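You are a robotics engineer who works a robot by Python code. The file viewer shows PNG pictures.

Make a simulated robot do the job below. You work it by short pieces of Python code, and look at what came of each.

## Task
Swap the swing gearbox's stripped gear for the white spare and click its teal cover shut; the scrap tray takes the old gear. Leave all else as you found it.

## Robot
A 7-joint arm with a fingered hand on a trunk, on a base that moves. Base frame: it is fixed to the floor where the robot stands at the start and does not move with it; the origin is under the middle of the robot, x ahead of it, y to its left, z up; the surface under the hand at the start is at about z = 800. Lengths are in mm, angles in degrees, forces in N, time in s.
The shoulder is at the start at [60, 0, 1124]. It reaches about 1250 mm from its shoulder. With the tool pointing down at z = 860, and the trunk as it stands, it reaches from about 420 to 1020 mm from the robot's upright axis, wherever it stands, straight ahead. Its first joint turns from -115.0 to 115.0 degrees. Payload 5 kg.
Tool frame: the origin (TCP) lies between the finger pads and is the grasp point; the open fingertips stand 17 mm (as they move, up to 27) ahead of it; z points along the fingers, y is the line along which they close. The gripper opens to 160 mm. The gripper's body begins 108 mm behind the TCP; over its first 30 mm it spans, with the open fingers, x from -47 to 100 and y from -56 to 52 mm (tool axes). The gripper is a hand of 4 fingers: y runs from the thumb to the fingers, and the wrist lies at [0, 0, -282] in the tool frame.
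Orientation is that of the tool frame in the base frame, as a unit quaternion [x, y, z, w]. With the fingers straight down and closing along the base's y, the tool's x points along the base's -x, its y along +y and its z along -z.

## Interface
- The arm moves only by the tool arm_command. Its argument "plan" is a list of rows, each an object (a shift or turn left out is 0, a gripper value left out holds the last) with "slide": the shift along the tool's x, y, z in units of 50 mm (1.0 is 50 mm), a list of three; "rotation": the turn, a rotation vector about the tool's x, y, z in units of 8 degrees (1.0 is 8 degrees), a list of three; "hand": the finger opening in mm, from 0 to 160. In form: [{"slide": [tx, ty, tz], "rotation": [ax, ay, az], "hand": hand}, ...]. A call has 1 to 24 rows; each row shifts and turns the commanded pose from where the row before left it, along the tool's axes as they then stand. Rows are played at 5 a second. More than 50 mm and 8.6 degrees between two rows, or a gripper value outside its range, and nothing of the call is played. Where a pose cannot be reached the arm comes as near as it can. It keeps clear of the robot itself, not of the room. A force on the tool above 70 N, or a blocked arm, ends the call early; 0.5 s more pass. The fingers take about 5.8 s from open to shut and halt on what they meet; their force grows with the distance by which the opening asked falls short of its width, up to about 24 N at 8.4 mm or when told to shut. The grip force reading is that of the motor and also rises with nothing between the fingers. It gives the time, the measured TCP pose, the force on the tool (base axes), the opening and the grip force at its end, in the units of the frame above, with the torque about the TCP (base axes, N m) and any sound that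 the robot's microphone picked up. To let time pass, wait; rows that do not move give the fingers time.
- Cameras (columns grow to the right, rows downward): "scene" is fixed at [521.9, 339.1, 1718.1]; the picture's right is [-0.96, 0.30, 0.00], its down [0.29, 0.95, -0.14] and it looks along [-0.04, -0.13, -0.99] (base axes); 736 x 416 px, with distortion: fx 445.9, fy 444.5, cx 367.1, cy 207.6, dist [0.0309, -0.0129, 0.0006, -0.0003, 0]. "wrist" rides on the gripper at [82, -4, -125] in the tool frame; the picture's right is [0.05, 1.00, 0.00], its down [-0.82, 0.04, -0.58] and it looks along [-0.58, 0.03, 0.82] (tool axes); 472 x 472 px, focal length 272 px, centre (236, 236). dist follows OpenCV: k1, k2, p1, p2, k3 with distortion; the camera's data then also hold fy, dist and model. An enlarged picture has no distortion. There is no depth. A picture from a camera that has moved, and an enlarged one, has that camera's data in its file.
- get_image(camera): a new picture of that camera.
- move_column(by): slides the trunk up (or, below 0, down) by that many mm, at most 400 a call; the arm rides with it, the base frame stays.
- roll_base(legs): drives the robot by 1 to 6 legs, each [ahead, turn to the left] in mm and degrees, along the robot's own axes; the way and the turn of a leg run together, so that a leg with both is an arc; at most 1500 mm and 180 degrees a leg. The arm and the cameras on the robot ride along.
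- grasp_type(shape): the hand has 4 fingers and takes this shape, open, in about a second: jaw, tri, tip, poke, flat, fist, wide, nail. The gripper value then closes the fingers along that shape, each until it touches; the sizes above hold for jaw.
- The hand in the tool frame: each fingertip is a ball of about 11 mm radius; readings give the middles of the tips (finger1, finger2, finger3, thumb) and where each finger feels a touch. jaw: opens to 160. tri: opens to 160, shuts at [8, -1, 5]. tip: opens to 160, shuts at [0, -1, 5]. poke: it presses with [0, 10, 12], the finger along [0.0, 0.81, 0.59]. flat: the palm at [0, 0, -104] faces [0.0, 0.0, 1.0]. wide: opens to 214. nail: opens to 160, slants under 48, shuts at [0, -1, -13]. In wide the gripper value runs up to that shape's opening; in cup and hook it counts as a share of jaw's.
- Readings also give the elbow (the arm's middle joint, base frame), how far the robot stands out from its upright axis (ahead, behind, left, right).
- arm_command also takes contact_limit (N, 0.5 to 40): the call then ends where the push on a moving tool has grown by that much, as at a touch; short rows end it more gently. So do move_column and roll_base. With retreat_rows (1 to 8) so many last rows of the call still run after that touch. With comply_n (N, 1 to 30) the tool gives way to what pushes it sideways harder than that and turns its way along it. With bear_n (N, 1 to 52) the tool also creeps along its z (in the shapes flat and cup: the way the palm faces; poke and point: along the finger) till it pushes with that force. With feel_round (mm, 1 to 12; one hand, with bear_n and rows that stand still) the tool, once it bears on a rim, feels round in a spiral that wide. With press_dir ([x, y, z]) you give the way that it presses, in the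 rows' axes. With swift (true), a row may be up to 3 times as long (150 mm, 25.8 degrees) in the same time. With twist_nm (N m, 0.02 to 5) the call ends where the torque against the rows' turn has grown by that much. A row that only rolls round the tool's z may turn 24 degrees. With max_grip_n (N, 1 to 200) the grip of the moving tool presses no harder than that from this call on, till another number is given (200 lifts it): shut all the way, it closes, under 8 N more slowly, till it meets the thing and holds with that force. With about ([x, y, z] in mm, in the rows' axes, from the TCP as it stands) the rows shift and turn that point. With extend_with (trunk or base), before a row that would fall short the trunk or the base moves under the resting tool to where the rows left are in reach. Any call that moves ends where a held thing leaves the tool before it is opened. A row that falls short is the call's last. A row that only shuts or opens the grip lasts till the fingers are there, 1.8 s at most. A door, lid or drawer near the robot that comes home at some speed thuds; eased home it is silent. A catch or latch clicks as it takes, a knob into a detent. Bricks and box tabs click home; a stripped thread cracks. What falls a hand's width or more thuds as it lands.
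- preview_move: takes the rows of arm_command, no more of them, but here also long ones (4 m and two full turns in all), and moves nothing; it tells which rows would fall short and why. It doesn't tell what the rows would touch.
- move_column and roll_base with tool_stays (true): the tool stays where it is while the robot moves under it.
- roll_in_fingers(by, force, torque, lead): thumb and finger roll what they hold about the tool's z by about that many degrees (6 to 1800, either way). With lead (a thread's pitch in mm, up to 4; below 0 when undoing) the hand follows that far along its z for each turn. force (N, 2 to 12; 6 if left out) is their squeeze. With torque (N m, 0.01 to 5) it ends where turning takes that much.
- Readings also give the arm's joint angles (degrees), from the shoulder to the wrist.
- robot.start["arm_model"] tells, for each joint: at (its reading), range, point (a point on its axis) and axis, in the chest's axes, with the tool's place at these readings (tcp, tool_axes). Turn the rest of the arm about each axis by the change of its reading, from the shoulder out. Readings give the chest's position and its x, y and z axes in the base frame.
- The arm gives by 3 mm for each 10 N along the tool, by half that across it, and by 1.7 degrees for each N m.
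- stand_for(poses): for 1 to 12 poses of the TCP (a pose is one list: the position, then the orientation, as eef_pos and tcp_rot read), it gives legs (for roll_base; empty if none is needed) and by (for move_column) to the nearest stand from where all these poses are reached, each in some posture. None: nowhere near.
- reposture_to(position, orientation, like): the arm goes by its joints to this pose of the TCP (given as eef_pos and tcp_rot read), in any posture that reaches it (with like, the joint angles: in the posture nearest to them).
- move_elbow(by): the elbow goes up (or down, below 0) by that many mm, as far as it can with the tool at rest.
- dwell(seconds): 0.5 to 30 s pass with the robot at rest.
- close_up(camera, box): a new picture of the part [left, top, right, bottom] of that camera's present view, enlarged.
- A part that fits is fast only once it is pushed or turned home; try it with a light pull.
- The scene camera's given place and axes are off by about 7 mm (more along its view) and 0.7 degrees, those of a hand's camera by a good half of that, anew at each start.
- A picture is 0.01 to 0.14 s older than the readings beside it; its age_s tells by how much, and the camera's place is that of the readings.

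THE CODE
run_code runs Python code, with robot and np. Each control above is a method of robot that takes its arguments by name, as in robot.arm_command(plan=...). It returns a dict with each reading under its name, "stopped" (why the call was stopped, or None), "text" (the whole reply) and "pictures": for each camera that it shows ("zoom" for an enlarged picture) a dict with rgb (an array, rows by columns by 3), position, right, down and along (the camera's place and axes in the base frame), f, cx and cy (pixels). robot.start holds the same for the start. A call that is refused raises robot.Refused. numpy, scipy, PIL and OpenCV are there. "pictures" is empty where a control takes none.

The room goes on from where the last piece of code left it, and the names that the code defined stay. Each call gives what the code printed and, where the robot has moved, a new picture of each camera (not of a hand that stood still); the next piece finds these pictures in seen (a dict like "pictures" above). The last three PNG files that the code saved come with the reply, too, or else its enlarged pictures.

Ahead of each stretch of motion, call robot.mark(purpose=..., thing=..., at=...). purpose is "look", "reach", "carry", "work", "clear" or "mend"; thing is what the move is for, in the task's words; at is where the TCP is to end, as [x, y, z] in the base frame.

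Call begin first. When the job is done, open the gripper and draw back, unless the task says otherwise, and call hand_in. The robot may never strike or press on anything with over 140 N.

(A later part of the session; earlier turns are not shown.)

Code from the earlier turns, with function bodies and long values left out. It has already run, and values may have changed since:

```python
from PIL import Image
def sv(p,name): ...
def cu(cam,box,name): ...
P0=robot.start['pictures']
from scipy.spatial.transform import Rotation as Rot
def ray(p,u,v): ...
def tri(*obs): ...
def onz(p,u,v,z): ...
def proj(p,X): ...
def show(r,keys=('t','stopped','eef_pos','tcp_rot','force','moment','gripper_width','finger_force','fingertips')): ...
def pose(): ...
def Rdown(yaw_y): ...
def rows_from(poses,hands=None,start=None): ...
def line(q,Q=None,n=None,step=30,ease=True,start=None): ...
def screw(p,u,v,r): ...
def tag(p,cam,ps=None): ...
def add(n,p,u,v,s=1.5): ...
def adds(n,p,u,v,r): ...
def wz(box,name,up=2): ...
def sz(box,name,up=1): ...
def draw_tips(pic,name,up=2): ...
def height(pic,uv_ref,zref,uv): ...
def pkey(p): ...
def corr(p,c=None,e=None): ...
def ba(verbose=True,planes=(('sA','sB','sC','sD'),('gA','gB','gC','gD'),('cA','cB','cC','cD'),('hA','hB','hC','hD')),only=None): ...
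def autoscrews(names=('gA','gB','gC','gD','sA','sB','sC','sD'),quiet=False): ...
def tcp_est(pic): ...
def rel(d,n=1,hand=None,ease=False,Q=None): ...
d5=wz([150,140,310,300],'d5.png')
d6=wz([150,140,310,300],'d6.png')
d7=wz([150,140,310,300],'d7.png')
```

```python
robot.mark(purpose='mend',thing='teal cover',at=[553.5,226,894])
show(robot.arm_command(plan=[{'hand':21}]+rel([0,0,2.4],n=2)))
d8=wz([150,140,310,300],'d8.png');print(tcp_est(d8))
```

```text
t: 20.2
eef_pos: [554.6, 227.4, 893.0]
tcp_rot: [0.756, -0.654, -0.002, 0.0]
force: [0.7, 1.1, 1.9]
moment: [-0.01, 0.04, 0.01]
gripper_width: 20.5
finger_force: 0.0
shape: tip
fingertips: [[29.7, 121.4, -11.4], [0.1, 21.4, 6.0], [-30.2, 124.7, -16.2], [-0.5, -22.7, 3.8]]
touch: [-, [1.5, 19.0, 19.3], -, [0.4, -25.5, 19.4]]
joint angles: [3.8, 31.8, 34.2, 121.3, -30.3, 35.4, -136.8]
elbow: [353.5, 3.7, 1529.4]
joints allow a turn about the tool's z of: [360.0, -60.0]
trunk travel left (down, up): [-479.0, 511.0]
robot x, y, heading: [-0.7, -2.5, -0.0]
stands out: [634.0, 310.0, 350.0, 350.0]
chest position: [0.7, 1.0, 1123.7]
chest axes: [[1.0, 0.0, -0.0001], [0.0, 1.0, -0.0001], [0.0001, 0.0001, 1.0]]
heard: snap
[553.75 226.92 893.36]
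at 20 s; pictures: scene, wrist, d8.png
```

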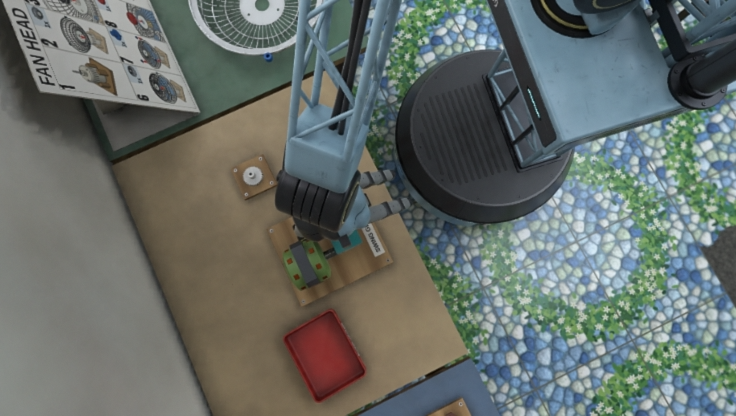

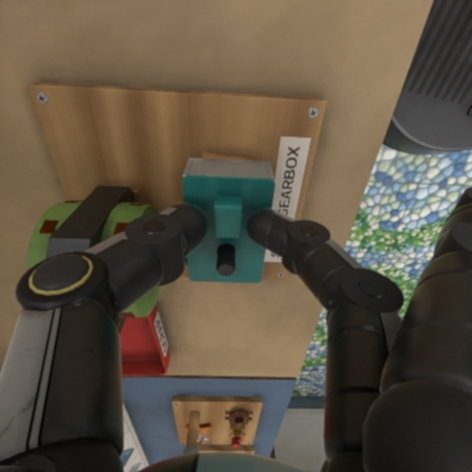

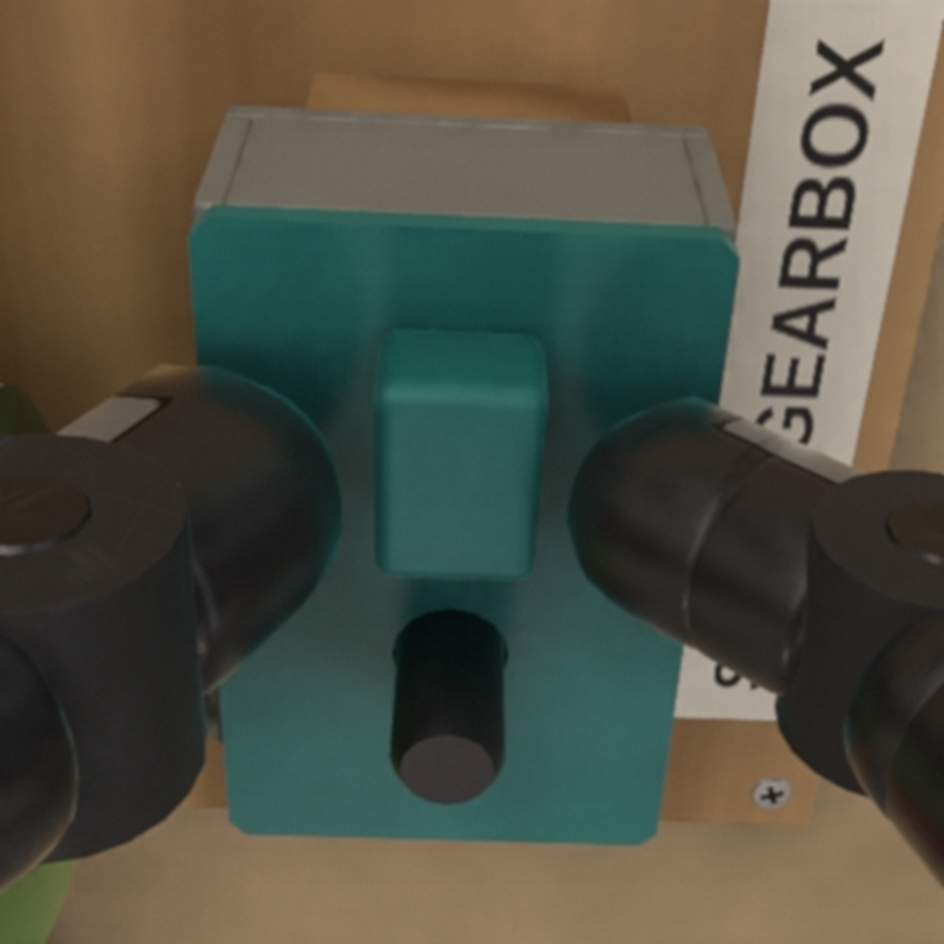

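```python
show(robot.arm_command(plan=rel([-0.8,-0.1,0.2],n=2,hand=[17,13])+[{'hand':0}]))
d9=wz([150,140,310,300],'d9.png');print(tcp_est(d9))
```

```text
t: 21.7
eef_pos: [554.6, 227.3, 892.5]
tcp_rot: [0.758, -0.653, 0.001, -0.004]
force: [4.3, 1.3, -0.1]
moment: [0.04, -0.34, 0.0]
gripper_width: 18.7
finger_force: 24.1
shape: tip
fingertips: [[30.1, 103.6, 1.2], [-0.1, 15.3, 4.5], [-30.0, 101.3, 1.4], [-0.5, -22.7, 3.8]]
touch: [-, [0.1, 7.4, 4.9], -, [-0.4, -26.1, 19.1]]
joint angles: [3.6, 31.6, 33.9, 121.7, -30.7, 34.8, -136.4]
elbow: [353.6, 4.4, 1529.9]
joints allow a turn about the tool's z of: [360.0, -70.0]
trunk travel left (down, up): [-479.0, 511.0]
robot x, y, heading: [-0.7, -2.5, -0.0]
stands out: [634.0, 310.0, 350.0, 350.0]
chest position: [1.0, 1.2, 1123.7]
chest axes: [[1.0, 0.0, -0.0004], [0.0, 1.0, -0.0003], [0.0004, 0.0003, 1.0]]
[555.14 226.22 892.98]
at 22 s; pictures: scene, wrist, d9.png
```

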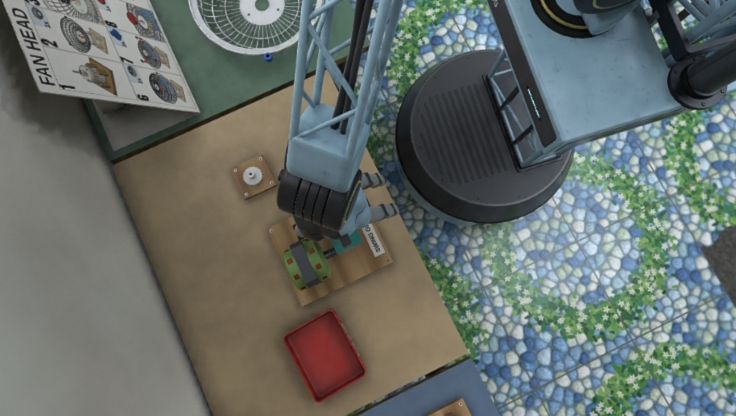

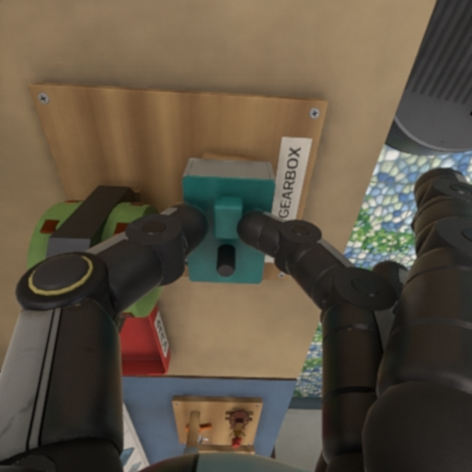

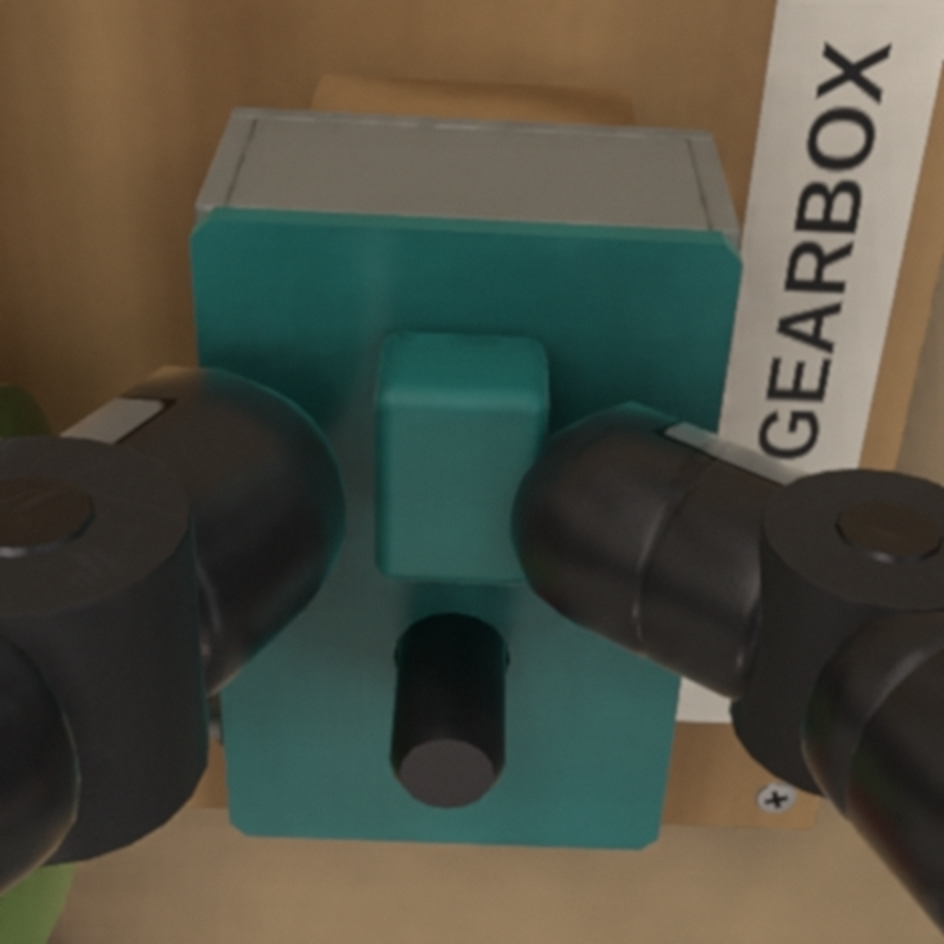

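```python
show(robot.arm_command(plan=[{'hand':21}]+rel([0.3,0,2.4],n=2)+[{'hand':15.5}]))
d10=wz([150,140,310,300],'d10.png');print(tcp_est(d10))
```

```text
t: 23.6
eef_pos: [553.7, 225.4, 897.0]
tcp_rot: [0.756, -0.654, -0.001, -0.001]
force: [0.8, -0.5, -0.5]
moment: [0.0, -0.04, -0.02]
gripper_width: 16.4
finger_force: 3.9
shape: tip
fingertips: [[30.8, 118.2, -7.5], [-0.1, 15.3, 4.5], [-30.4, 116.4, -7.1], [-0.7, -18.9, 3.0]]
touch: [-, [-0.9, 7.5, 8.0], -, [1.0, -9.1, 8.4]]
joint angles: [4.0, 31.5, 34.4, 121.4, -30.1, 35.6, -137.0]
elbow: [352.8, 2.4, 1530.8]
joints allow a turn about the tool's z of: [360.0, -60.0]
trunk travel left (down, up): [-479.0, 511.0]
robot x, y, heading: [-0.7, -2.5, -0.0]
stands out: [631.0, 310.0, 350.0, 350.0]
chest position: [0.7, 1.1, 1123.7]
chest axes: [[1.0, 0.0, -0.0001], [0.0, 1.0, -0.0001], [0.0001, 0.0001, 1.0]]
[554.2  225.24 896.93]
at 24 s; pictures: scene, wrist, d10.png
```

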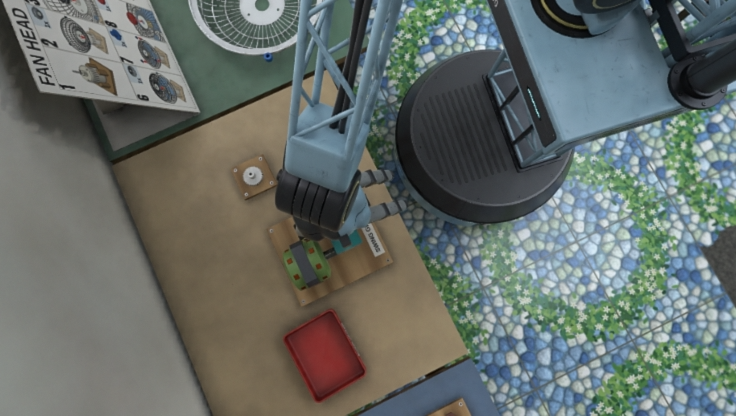

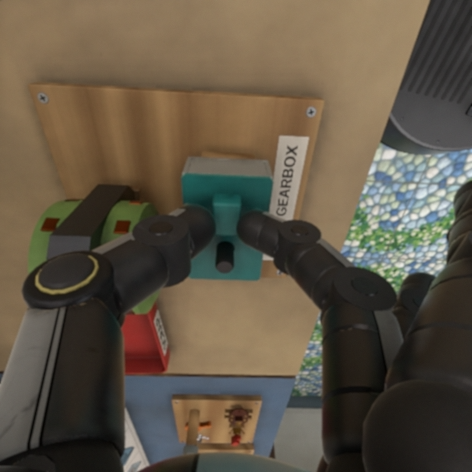

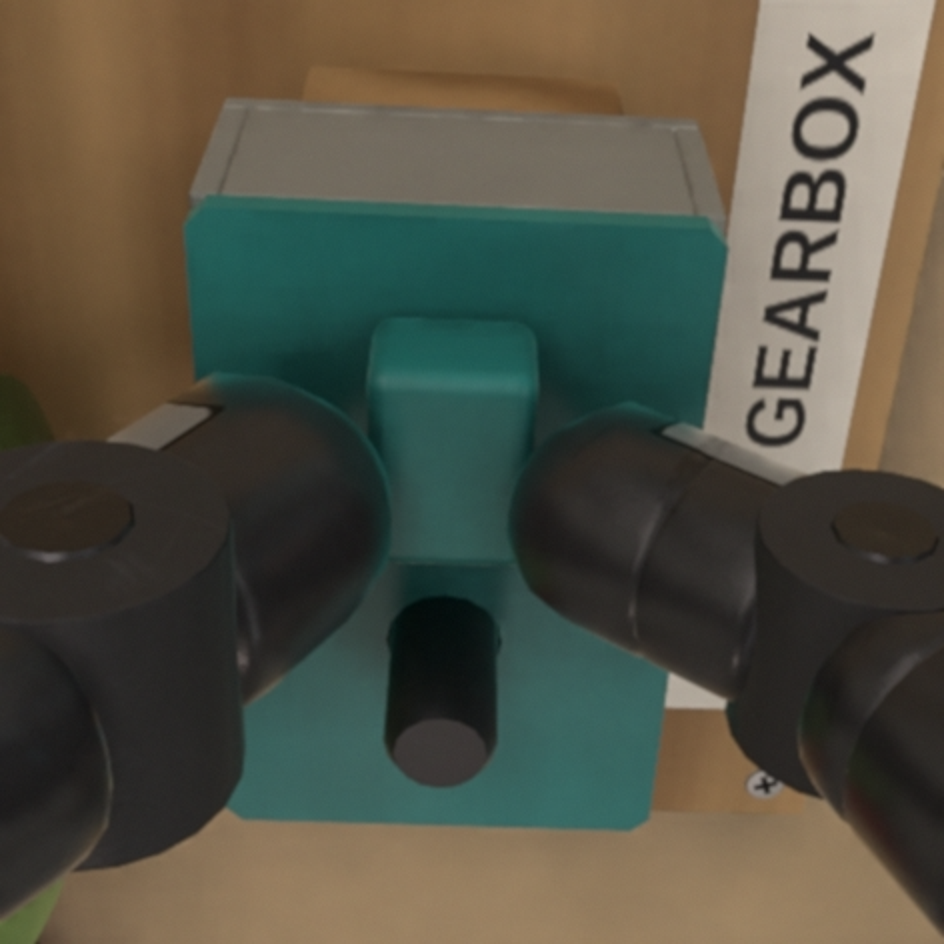

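```python
show(robot.arm_command(plan=rel([-0.2,0,-8.5],n=6),contact_limit=20))
d11=wz([150,140,310,300],'d11.png');print(tcp_est(d11))
```

```text
t: 25.3
eef_pos: [554.9, 226.8, 893.0]
tcp_rot: [0.757, -0.653, 0.001, -0.005]
force: [2.1, 0.4, 12.4]
moment: [0.06, -0.25, 0.02]
gripper_width: 16.9
finger_force: 4.0
shape: tip
fingertips: [[30.0, 109.8, -4.0], [0.1, 16.9, 5.3], [-29.8, 110.3, -4.3], [-0.7, -18.9, 3.0]]
touch: [-, [0.4, 10.4, 8.6], -, [1.4, -19.8, 16.0]]
joint angles: [3.5, 31.6, 33.9, 121.7, -30.9, 34.7, -136.3]
elbow: [352.8, 5.5, 1531.3]
joints allow a turn about the tool's z of: [360.0, -60.0]
trunk travel left (down, up): [-479.0, 511.0]
robot x, y, heading: [-0.7, -2.5, -0.0]
stands out: [632.0, 310.0, 350.0, 350.0]
chest position: [0.3, 0.9, 1123.8]
chest axes: [[1.0, -0.0001, 0.0003], [0.0001, 1.0, 0.0], [-0.0003, 0.0, 1.0]]
[555.7  226.73 893.48]
at 25 s; pictures: scene, wrist, d11.png
```

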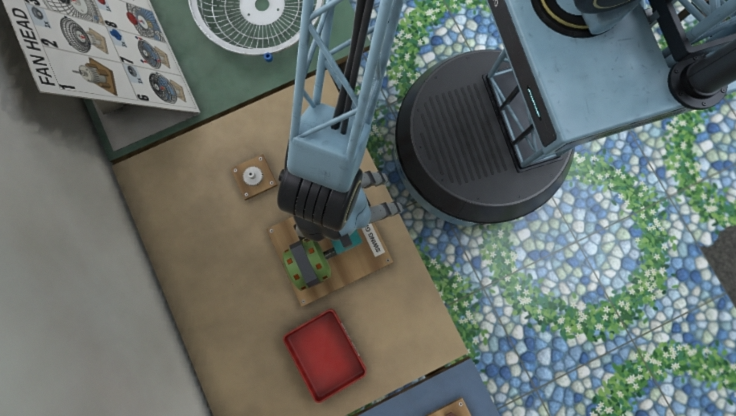

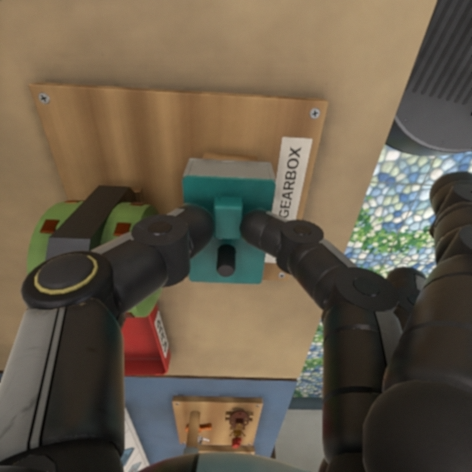

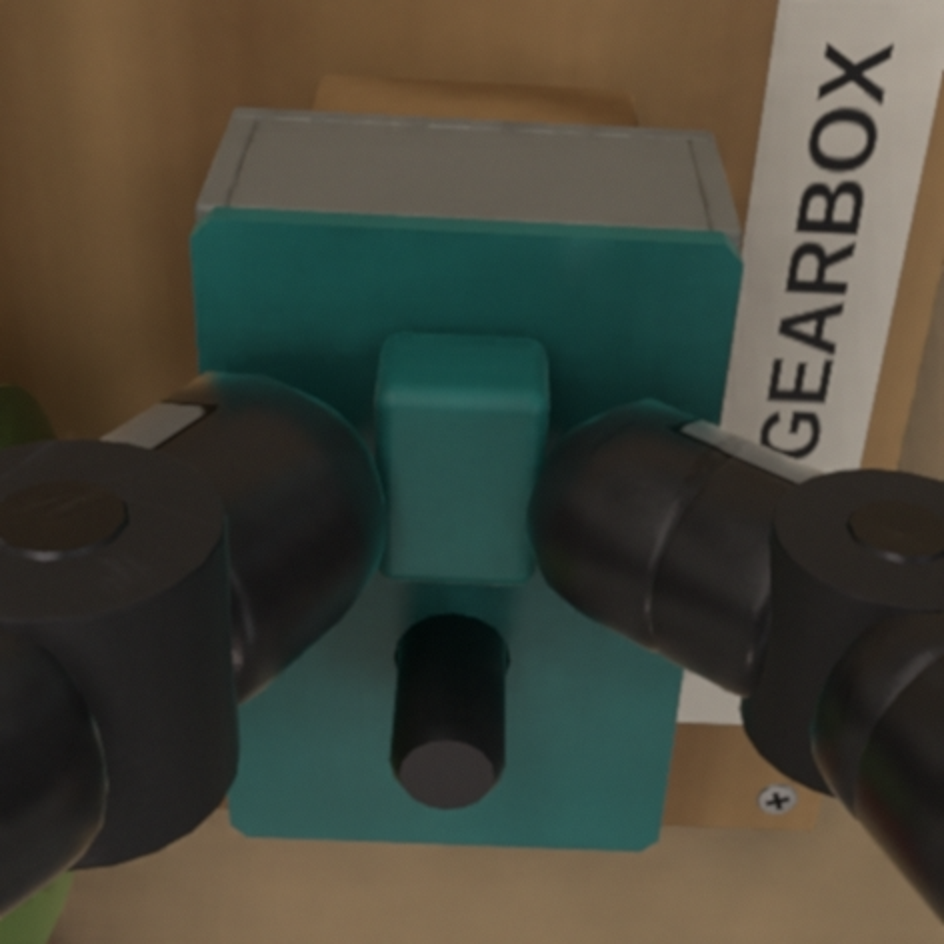

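```python
robot.mark(purpose='work',thing='teal cover',at=[554,226,899])
show(robot.arm_command(plan=[{'hand':0}]))
d12=wz([150,140,310,300],'d12.png');print(tcp_est(d12))
show(robot.arm_command(plan=rel([0,0,9],n=6)))
d13=wz([150,140,310,300],'d13.png');print(tcp_est(d13))
```

```text
t: 26.2
eef_pos: [555.6, 226.6, 892.4]
tcp_rot: [0.757, -0.653, 0.001, -0.005]
force: [0.7, 0.5, 11.9]
mean force: [0.94, 1.01, 12.16]
moment: [0.03, -0.27, 0.03]
gripper_width: 15.9
finger_force: 24.1
shape: tip
fingertips: [[30.2, 101.4, 2.6], [-0.1, 14.7, 4.9], [-29.5, 99.1, 3.1], [-0.5, -17.4, 3.1]]
touch: [-, [0.2, 8.1, 5.1], -, [1.0, -13.5, 10.4]]
joint angles: [3.5, 31.7, 33.8, 121.7, -30.9, 34.6, -136.2]
elbow: [355.1, 4.4, 1532.0]
joints allow a turn about the tool's z of: [360.0, -60.0]
trunk travel left (down, up): [-479.0, 511.0]
robot x, y, heading: [-0.7, -2.5, -0.0]
stands out: [631.0, 310.0, 350.0, 350.0]
chest position: [0.3, 0.9, 1123.7]
chest axes: [[1.0, 0.0, 0.0003], [0.0, 1.0, 0.0], [-0.0003, 0.0, 1.0]]
[555.6  226.73 892.98]
t: 27.8
eef_pos: [555.1, 227.0, 896.5]
tcp_rot: [0.757, -0.653, -0.002, -0.001]
force: [-0.5, 0.4, 0.2]
moment: [0.0, 0.01, 0.01]
gripper_width: 14.7
finger_force: 24.3
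shape: tip
fingertips: [[30.0, 99.1, 3.2], [-0.1, 14.7, 4.9], [-29.4, 94.7, 3.8], [0.6, -18.3, 2.7]]
touch: [-, [-0.1, 8.0, 4.2], -, [0.5, -8.2, 4.5]]
joint angles: [4.1, 31.5, 34.5, 121.4, -30.1, 35.7, -137.0]
elbow: [352.8, 3.3, 1532.3]
joints allow a turn about the tool's z of: [360.0, -60.0]
trunk travel left (down, up): [-479.0, 511.0]
robot x, y, heading: [-0.7, -2.5, -0.0]
stands out: [632.0, 310.0, 350.0, 350.0]
chest position: [0.8, 1.2, 1123.8]
chest axes: [[1.0, -0.0001, -0.0002], [0.0001, 1.0, -0.0002], [0.0002, 0.0002, 1.0]]
heard: pop
[554.18 225.56 897.56]
at 28 s; pictures: scene, wrist, d12.png, d13.png
```

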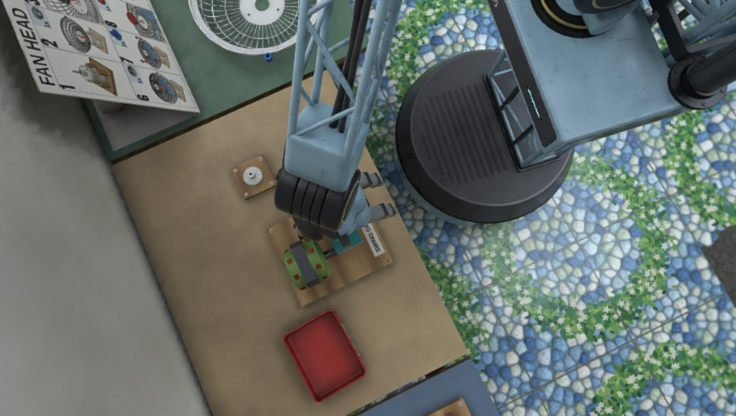

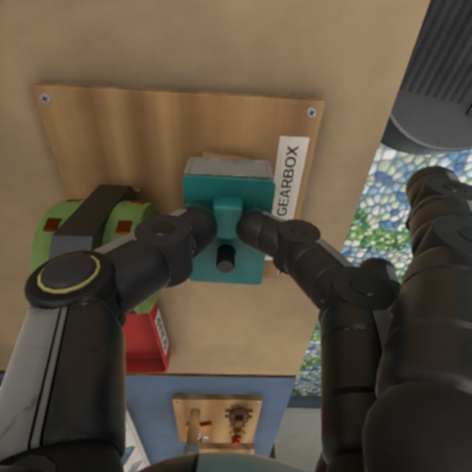

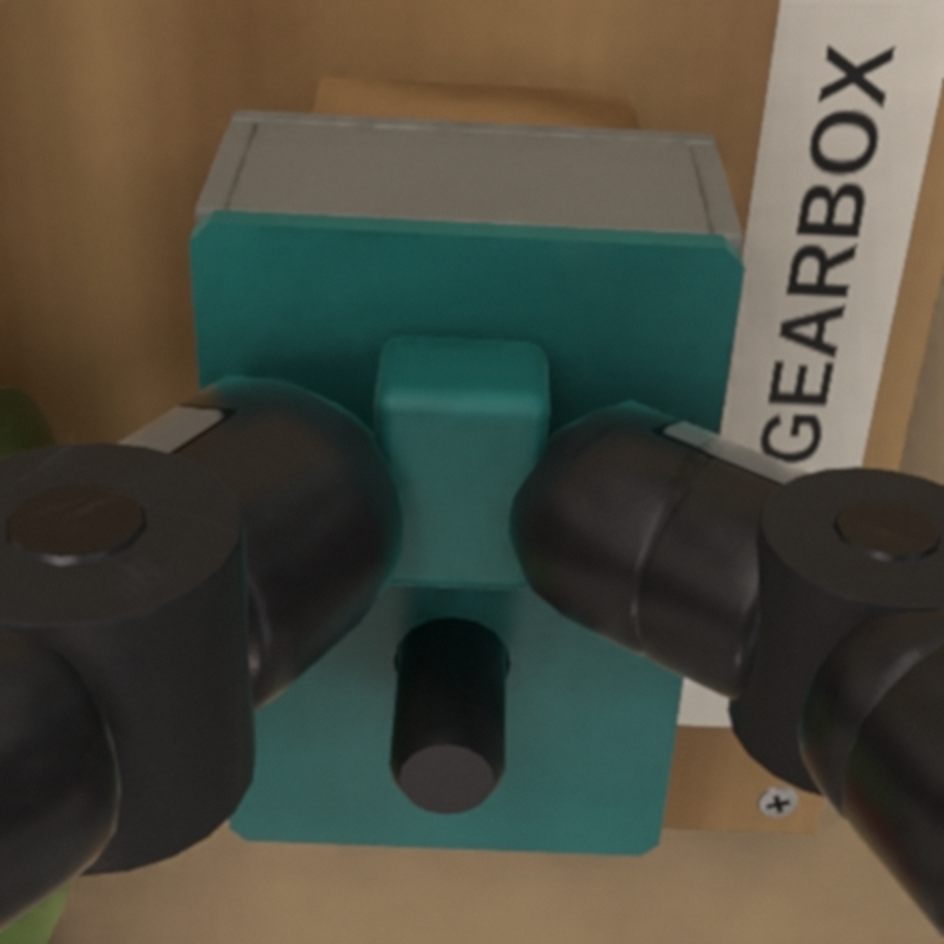

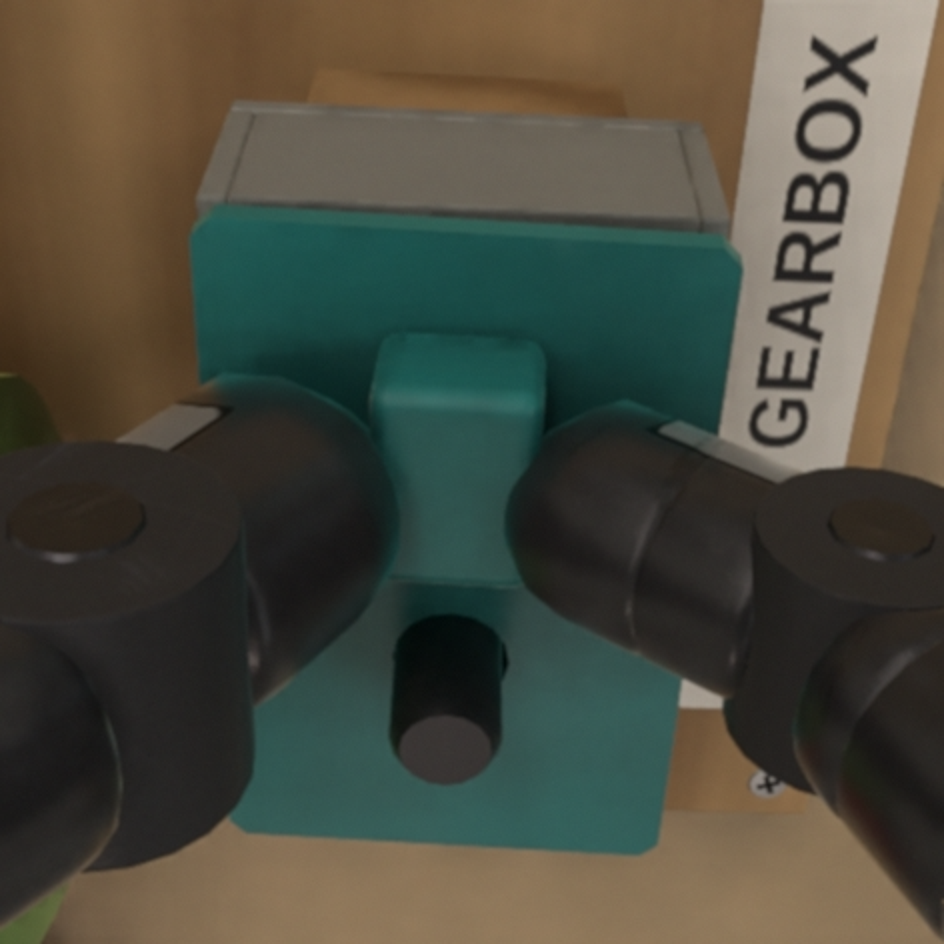

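```python
robot.mark(purpose='carry',thing='teal cover',at=[554,226,940])
show(robot.arm_command(plan=rel([0.3,0,42],n=8,ease=True),contact_limit=8))
d14=wz([150,140,310,300],'d14.png');print(tcp_est(d14))
sc=tag(dict(P0['scene']),'scene')
print([onz(corr(sc),u,v,800) for u,v in [(327,70),(470,357),(200,125),(310,150)]])
```

```text
t: 30.2
eef_pos: [554.8, 226.0, 939.2]
tcp_rot: [0.757, -0.653, -0.002, -0.001]
force: [-0.2, -0.2, 0.9]
moment: [-0.01, -0.01, 0.04]
gripper_width: 14.7
finger_force: 23.6
shape: tip
fingertips: [[30.0, 99.1, 3.2], [-0.1, 14.7, 4.9], [-29.4, 94.7, 3.8], [0.6, -18.3, 2.7]]
touch: [-, [-0.2, 8.0, 4.6], -, [0.3, -8.6, 4.2]]
joint angles: [7.2, 27.9, 38.0, 120.6, -26.4, 39.9, -140.1]
elbow: [321.9, -6.4, 1551.1]
joints allow a turn about the tool's z of: [360.0, -60.0]
trunk travel left (down, up): [-479.0, 511.0]
robot x, y, heading: [-0.7, -2.5, -0.0]
stands out: [631.0, 310.0, 350.0, 350.0]
chest position: [0.6, 1.0, 1123.7]
chest axes: [[1.0, 0.0, 0.0], [0.0, 1.0, -0.0001], [0.0, 0.0001, 1.0]]
[554.98 225.96 939.76]
[array([ 483.39, -103.81,  800.  ]), array([385.04, 550.86, 800.  ]), array([774.64, -65.04, 800.  ]), array([567.73,  56.32, 800.  ])]
at 30 s; pictures: scene, wrist, d14.png
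```

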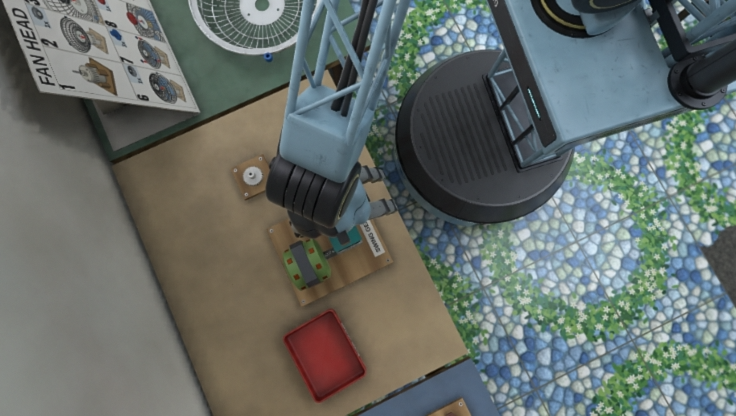

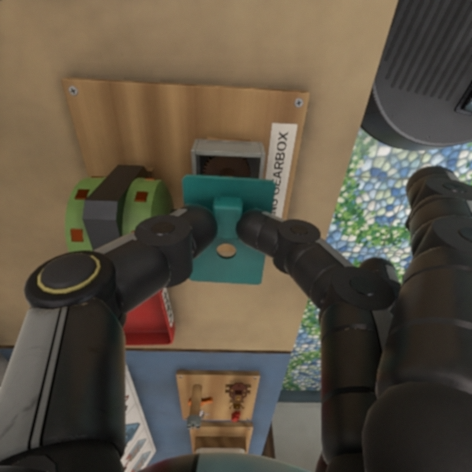

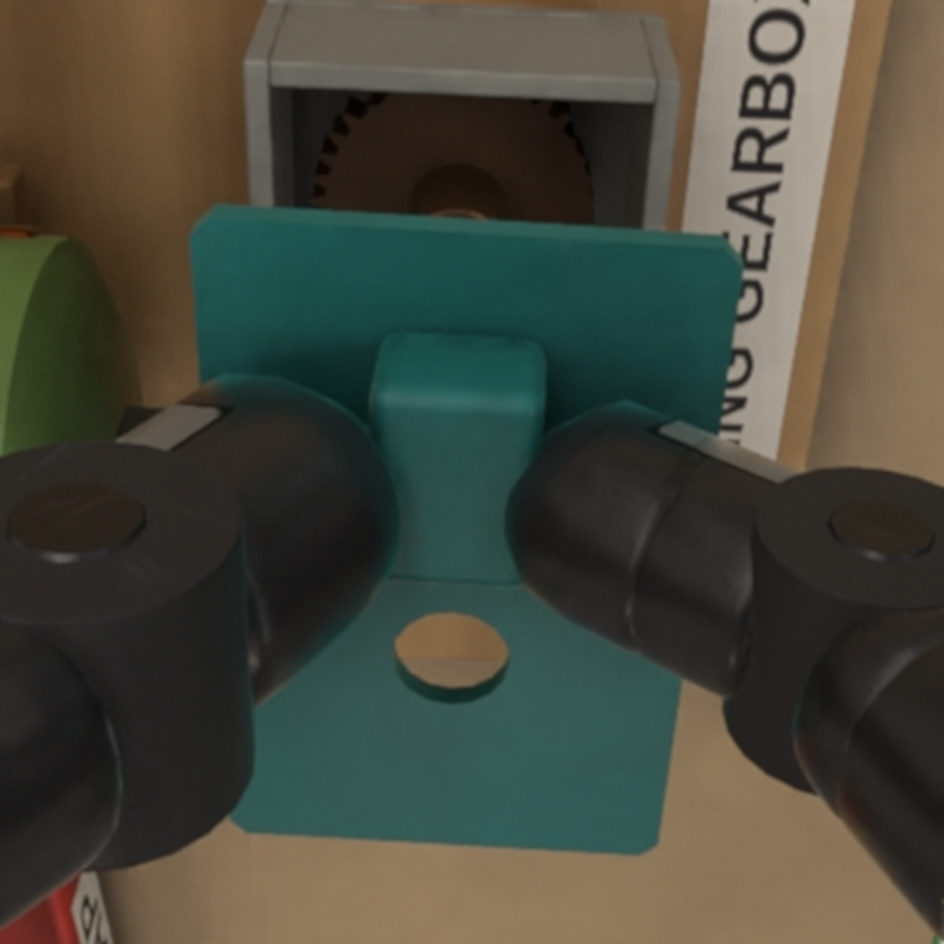

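```python
from math import comb
def bez(ctrl,Q=None,n=12,rot_span=(0,1),start=None):
    p,R=start if start else pose();C=np.array([p]+[np.array(c,float) for c in ctrl]);k=len(C)-1
    t=np.linspace(0,1,400);B=sum(comb(k,i)*np.outer(t**i*(1-t)**(k-i),C[i]) for i in range(k+1))
    L=np.r_[0,np.cumsum(np.linalg.norm(np.diff(B,axis=0),axis=1))];L/=L[-1]
    rv=np.zeros(3) if Q is None else (R.inv()*Q).as_rotvec();out=[]
    for i in range(1,n+1):
        s=i/n;s=s*s*(3-2*s);sr=np.clip((s-rot_span[0])/(rot_span[1]-rot_span[0]),0,1)
        out.append((np.array([np.interp(s,L,B[:,j]) for j in range(3)]),R*Rot.from_rotvec(rv*sr)))
    return out
autoscrews(('gA','gB'))
e0=wz([180,120,280,220],'e0.png')
robot.mark(purpose='carry',thing='teal cover',at=[535,60,824])
ps=bez([[545,110,945],[535,60,945],[535,60,900],[535,60,838]],n=12)
print(np.array([p for p,_ in ps]))
pv=robot.preview_move(plan=rows_from(ps))['text'];print(pv)
assert pv.startswith('every row')
show(robot.arm_command(plan=rows_from(ps)))
d15=wz([150,140,310,300],'d15.png',1);print(tcp_est(d15))
z5=sz([305,195,375,265],'z5.png',2)
```

```text
gA [-9.6  1. ] 26.7 True
gB [-10.8   2.6] 30.5 True
[[554.4  221.26 939.44]
 [553.24 208.16 940.06]
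 [551.39 188.38 940.86]
 [548.86 163.59 941.41]
 [545.71 135.5  940.76]
 [542.01 106.08 936.7 ]
 [538.23  79.5  924.03]
 [535.89  64.99 900.31]
 [535.17  60.88 875.79]
 [535.02  60.08 855.92]
 [535.    60.   842.76]
 [535.    60.   838.  ]]
every row is in reach
fingertips at the last pose, as now bent (base frame): [[440.0, 15.0, 835.0], [520.0, 57.0, 833.0], [436.0, 75.0, 834.0], [553.0, 62.0, 835.0]]
t: 33.0
eef_pos: [535.8, 59.9, 837.8]
tcp_rot: [0.757, -0.653, -0.003, 0.0]
force: [-1.1, 0.9, -0.1]
moment: [-0.01, 0.0, 0.03]
gripper_width: 14.8
finger_force: 23.7
shape: tip
fingertips: [[29.6, 95.4, 5.2], [-0.1, 14.7, 4.9], [-29.4, 94.7, 3.8], [0.6, -18.3, 2.7]]
touch: [-, [0.3, 7.7, 5.1], -, [0.4, -8.5, 4.8]]
joint angles: [16.8, 32.4, 27.4, 130.7, -36.0, 24.4, -148.0]
elbow: [353.4, -67.9, 1524.2]
joints allow a turn about the tool's z of: [360.0, -50.0]
trunk travel left (down, up): [-479.0, 511.0]
robot x, y, heading: [-0.7, -2.5, -0.0]
stands out: [613.0, 310.0, 350.0, 350.0]
chest position: [0.7, 0.9, 1123.7]
chest axes: [[1.0, 0.0, -0.0001], [0.0, 1.0, 0.0], [0.0001, 0.0, 1.0]]
[533.43  60.14 838.39]
at 33 s; pictures: scene, wrist, e0.png, d15.png, z5.png
```

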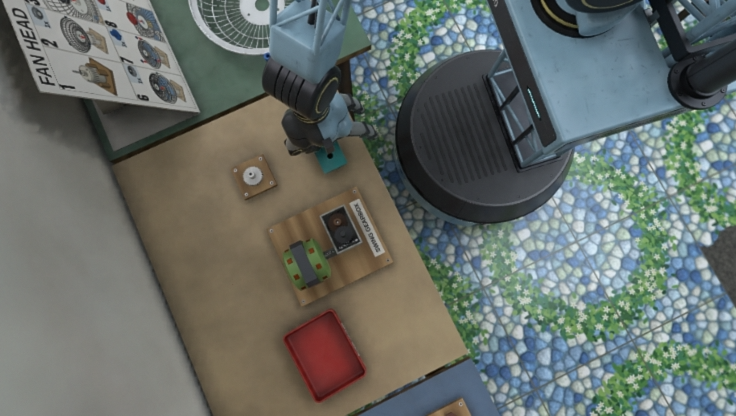

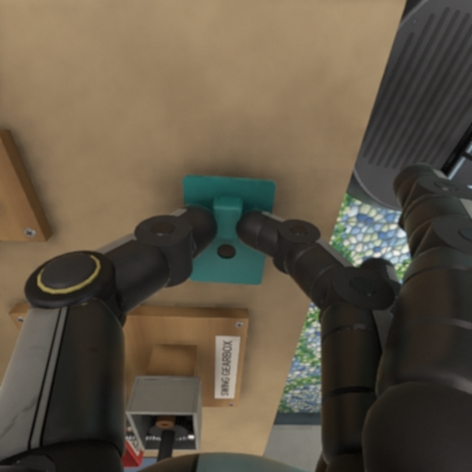

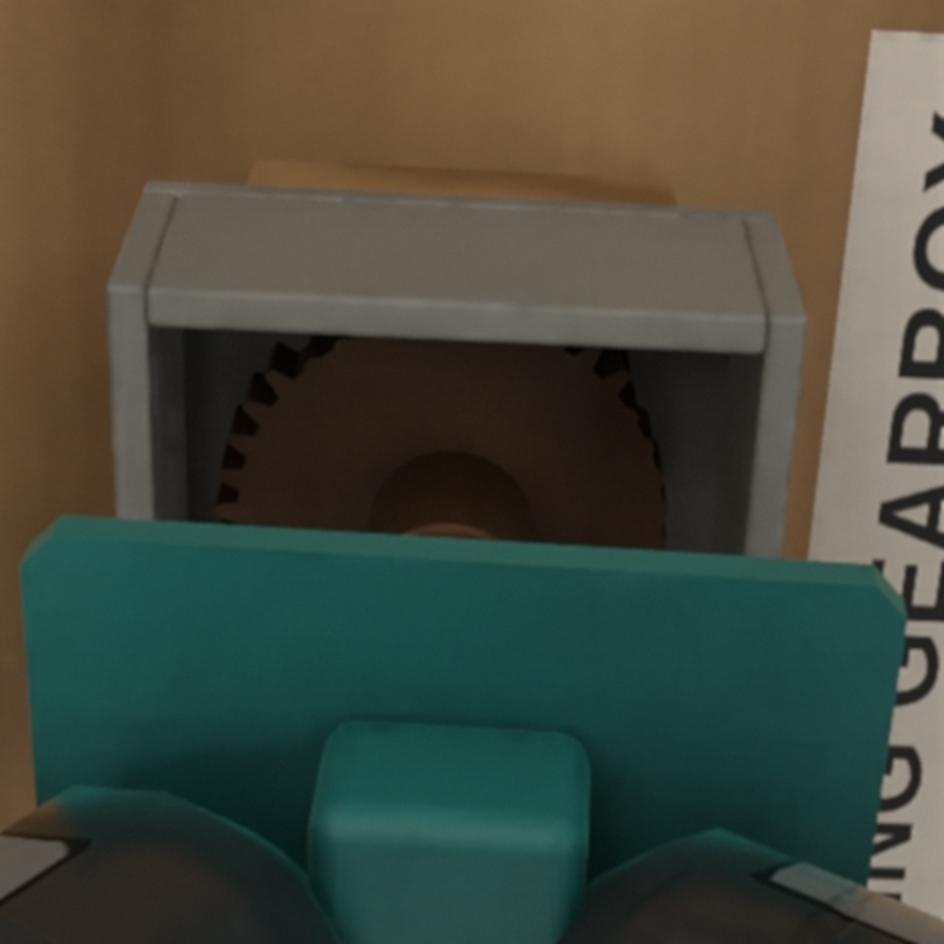

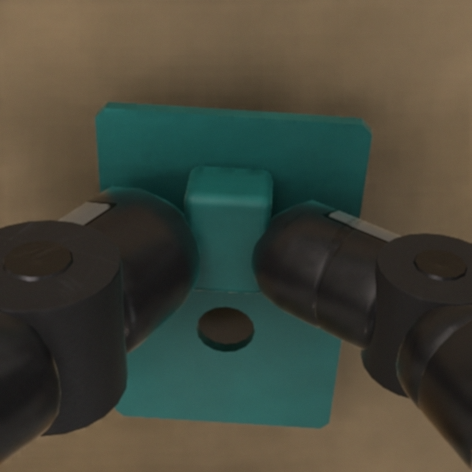

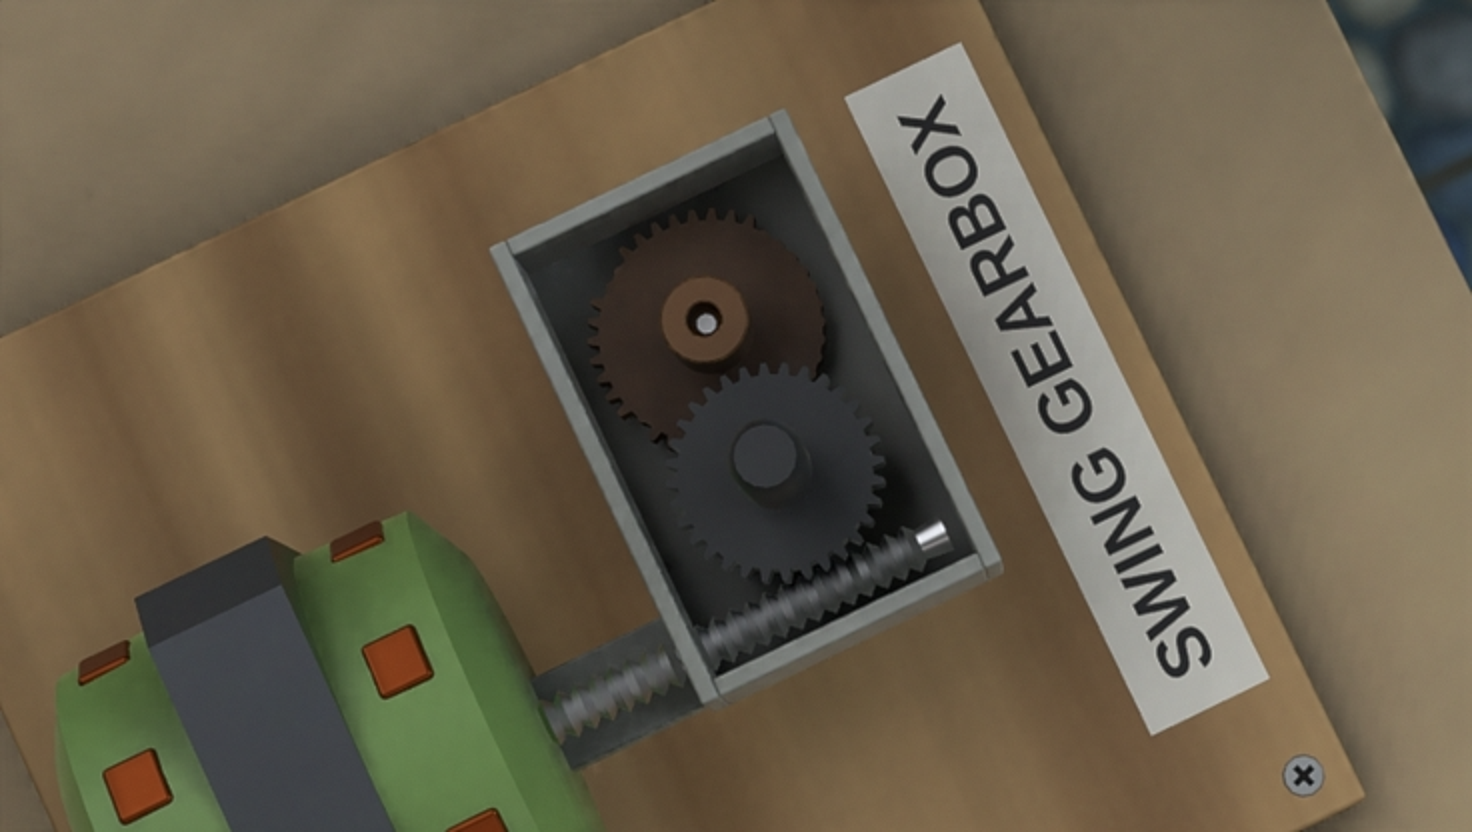

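```python
e1=wz([115,365,215,465],'e1.png')
autoscrews(('gA','gB','gD','sD'))
def bright(p,name,g=0.55,up=2,crop=None):
    im=Image.fromarray((255*(p['rgb']/255.)**g).astype('uint8'))
    if crop:im=im.crop(crop)
    im.resize((im.width*up,im.height*up),Image.BICUBIC).save(name)
bright(z5,'z5b.png',0.55,4,(240,45,510,360))
```

```text
gA [14.2  5.8] 22.3 True
gB [25.2 11.8] 26.5 False
gD [11.5  5.2] 16.1 True
sD [17.9 12.7] 34.3 True
at 33 s; pictures: e1.png, z5b.png
```

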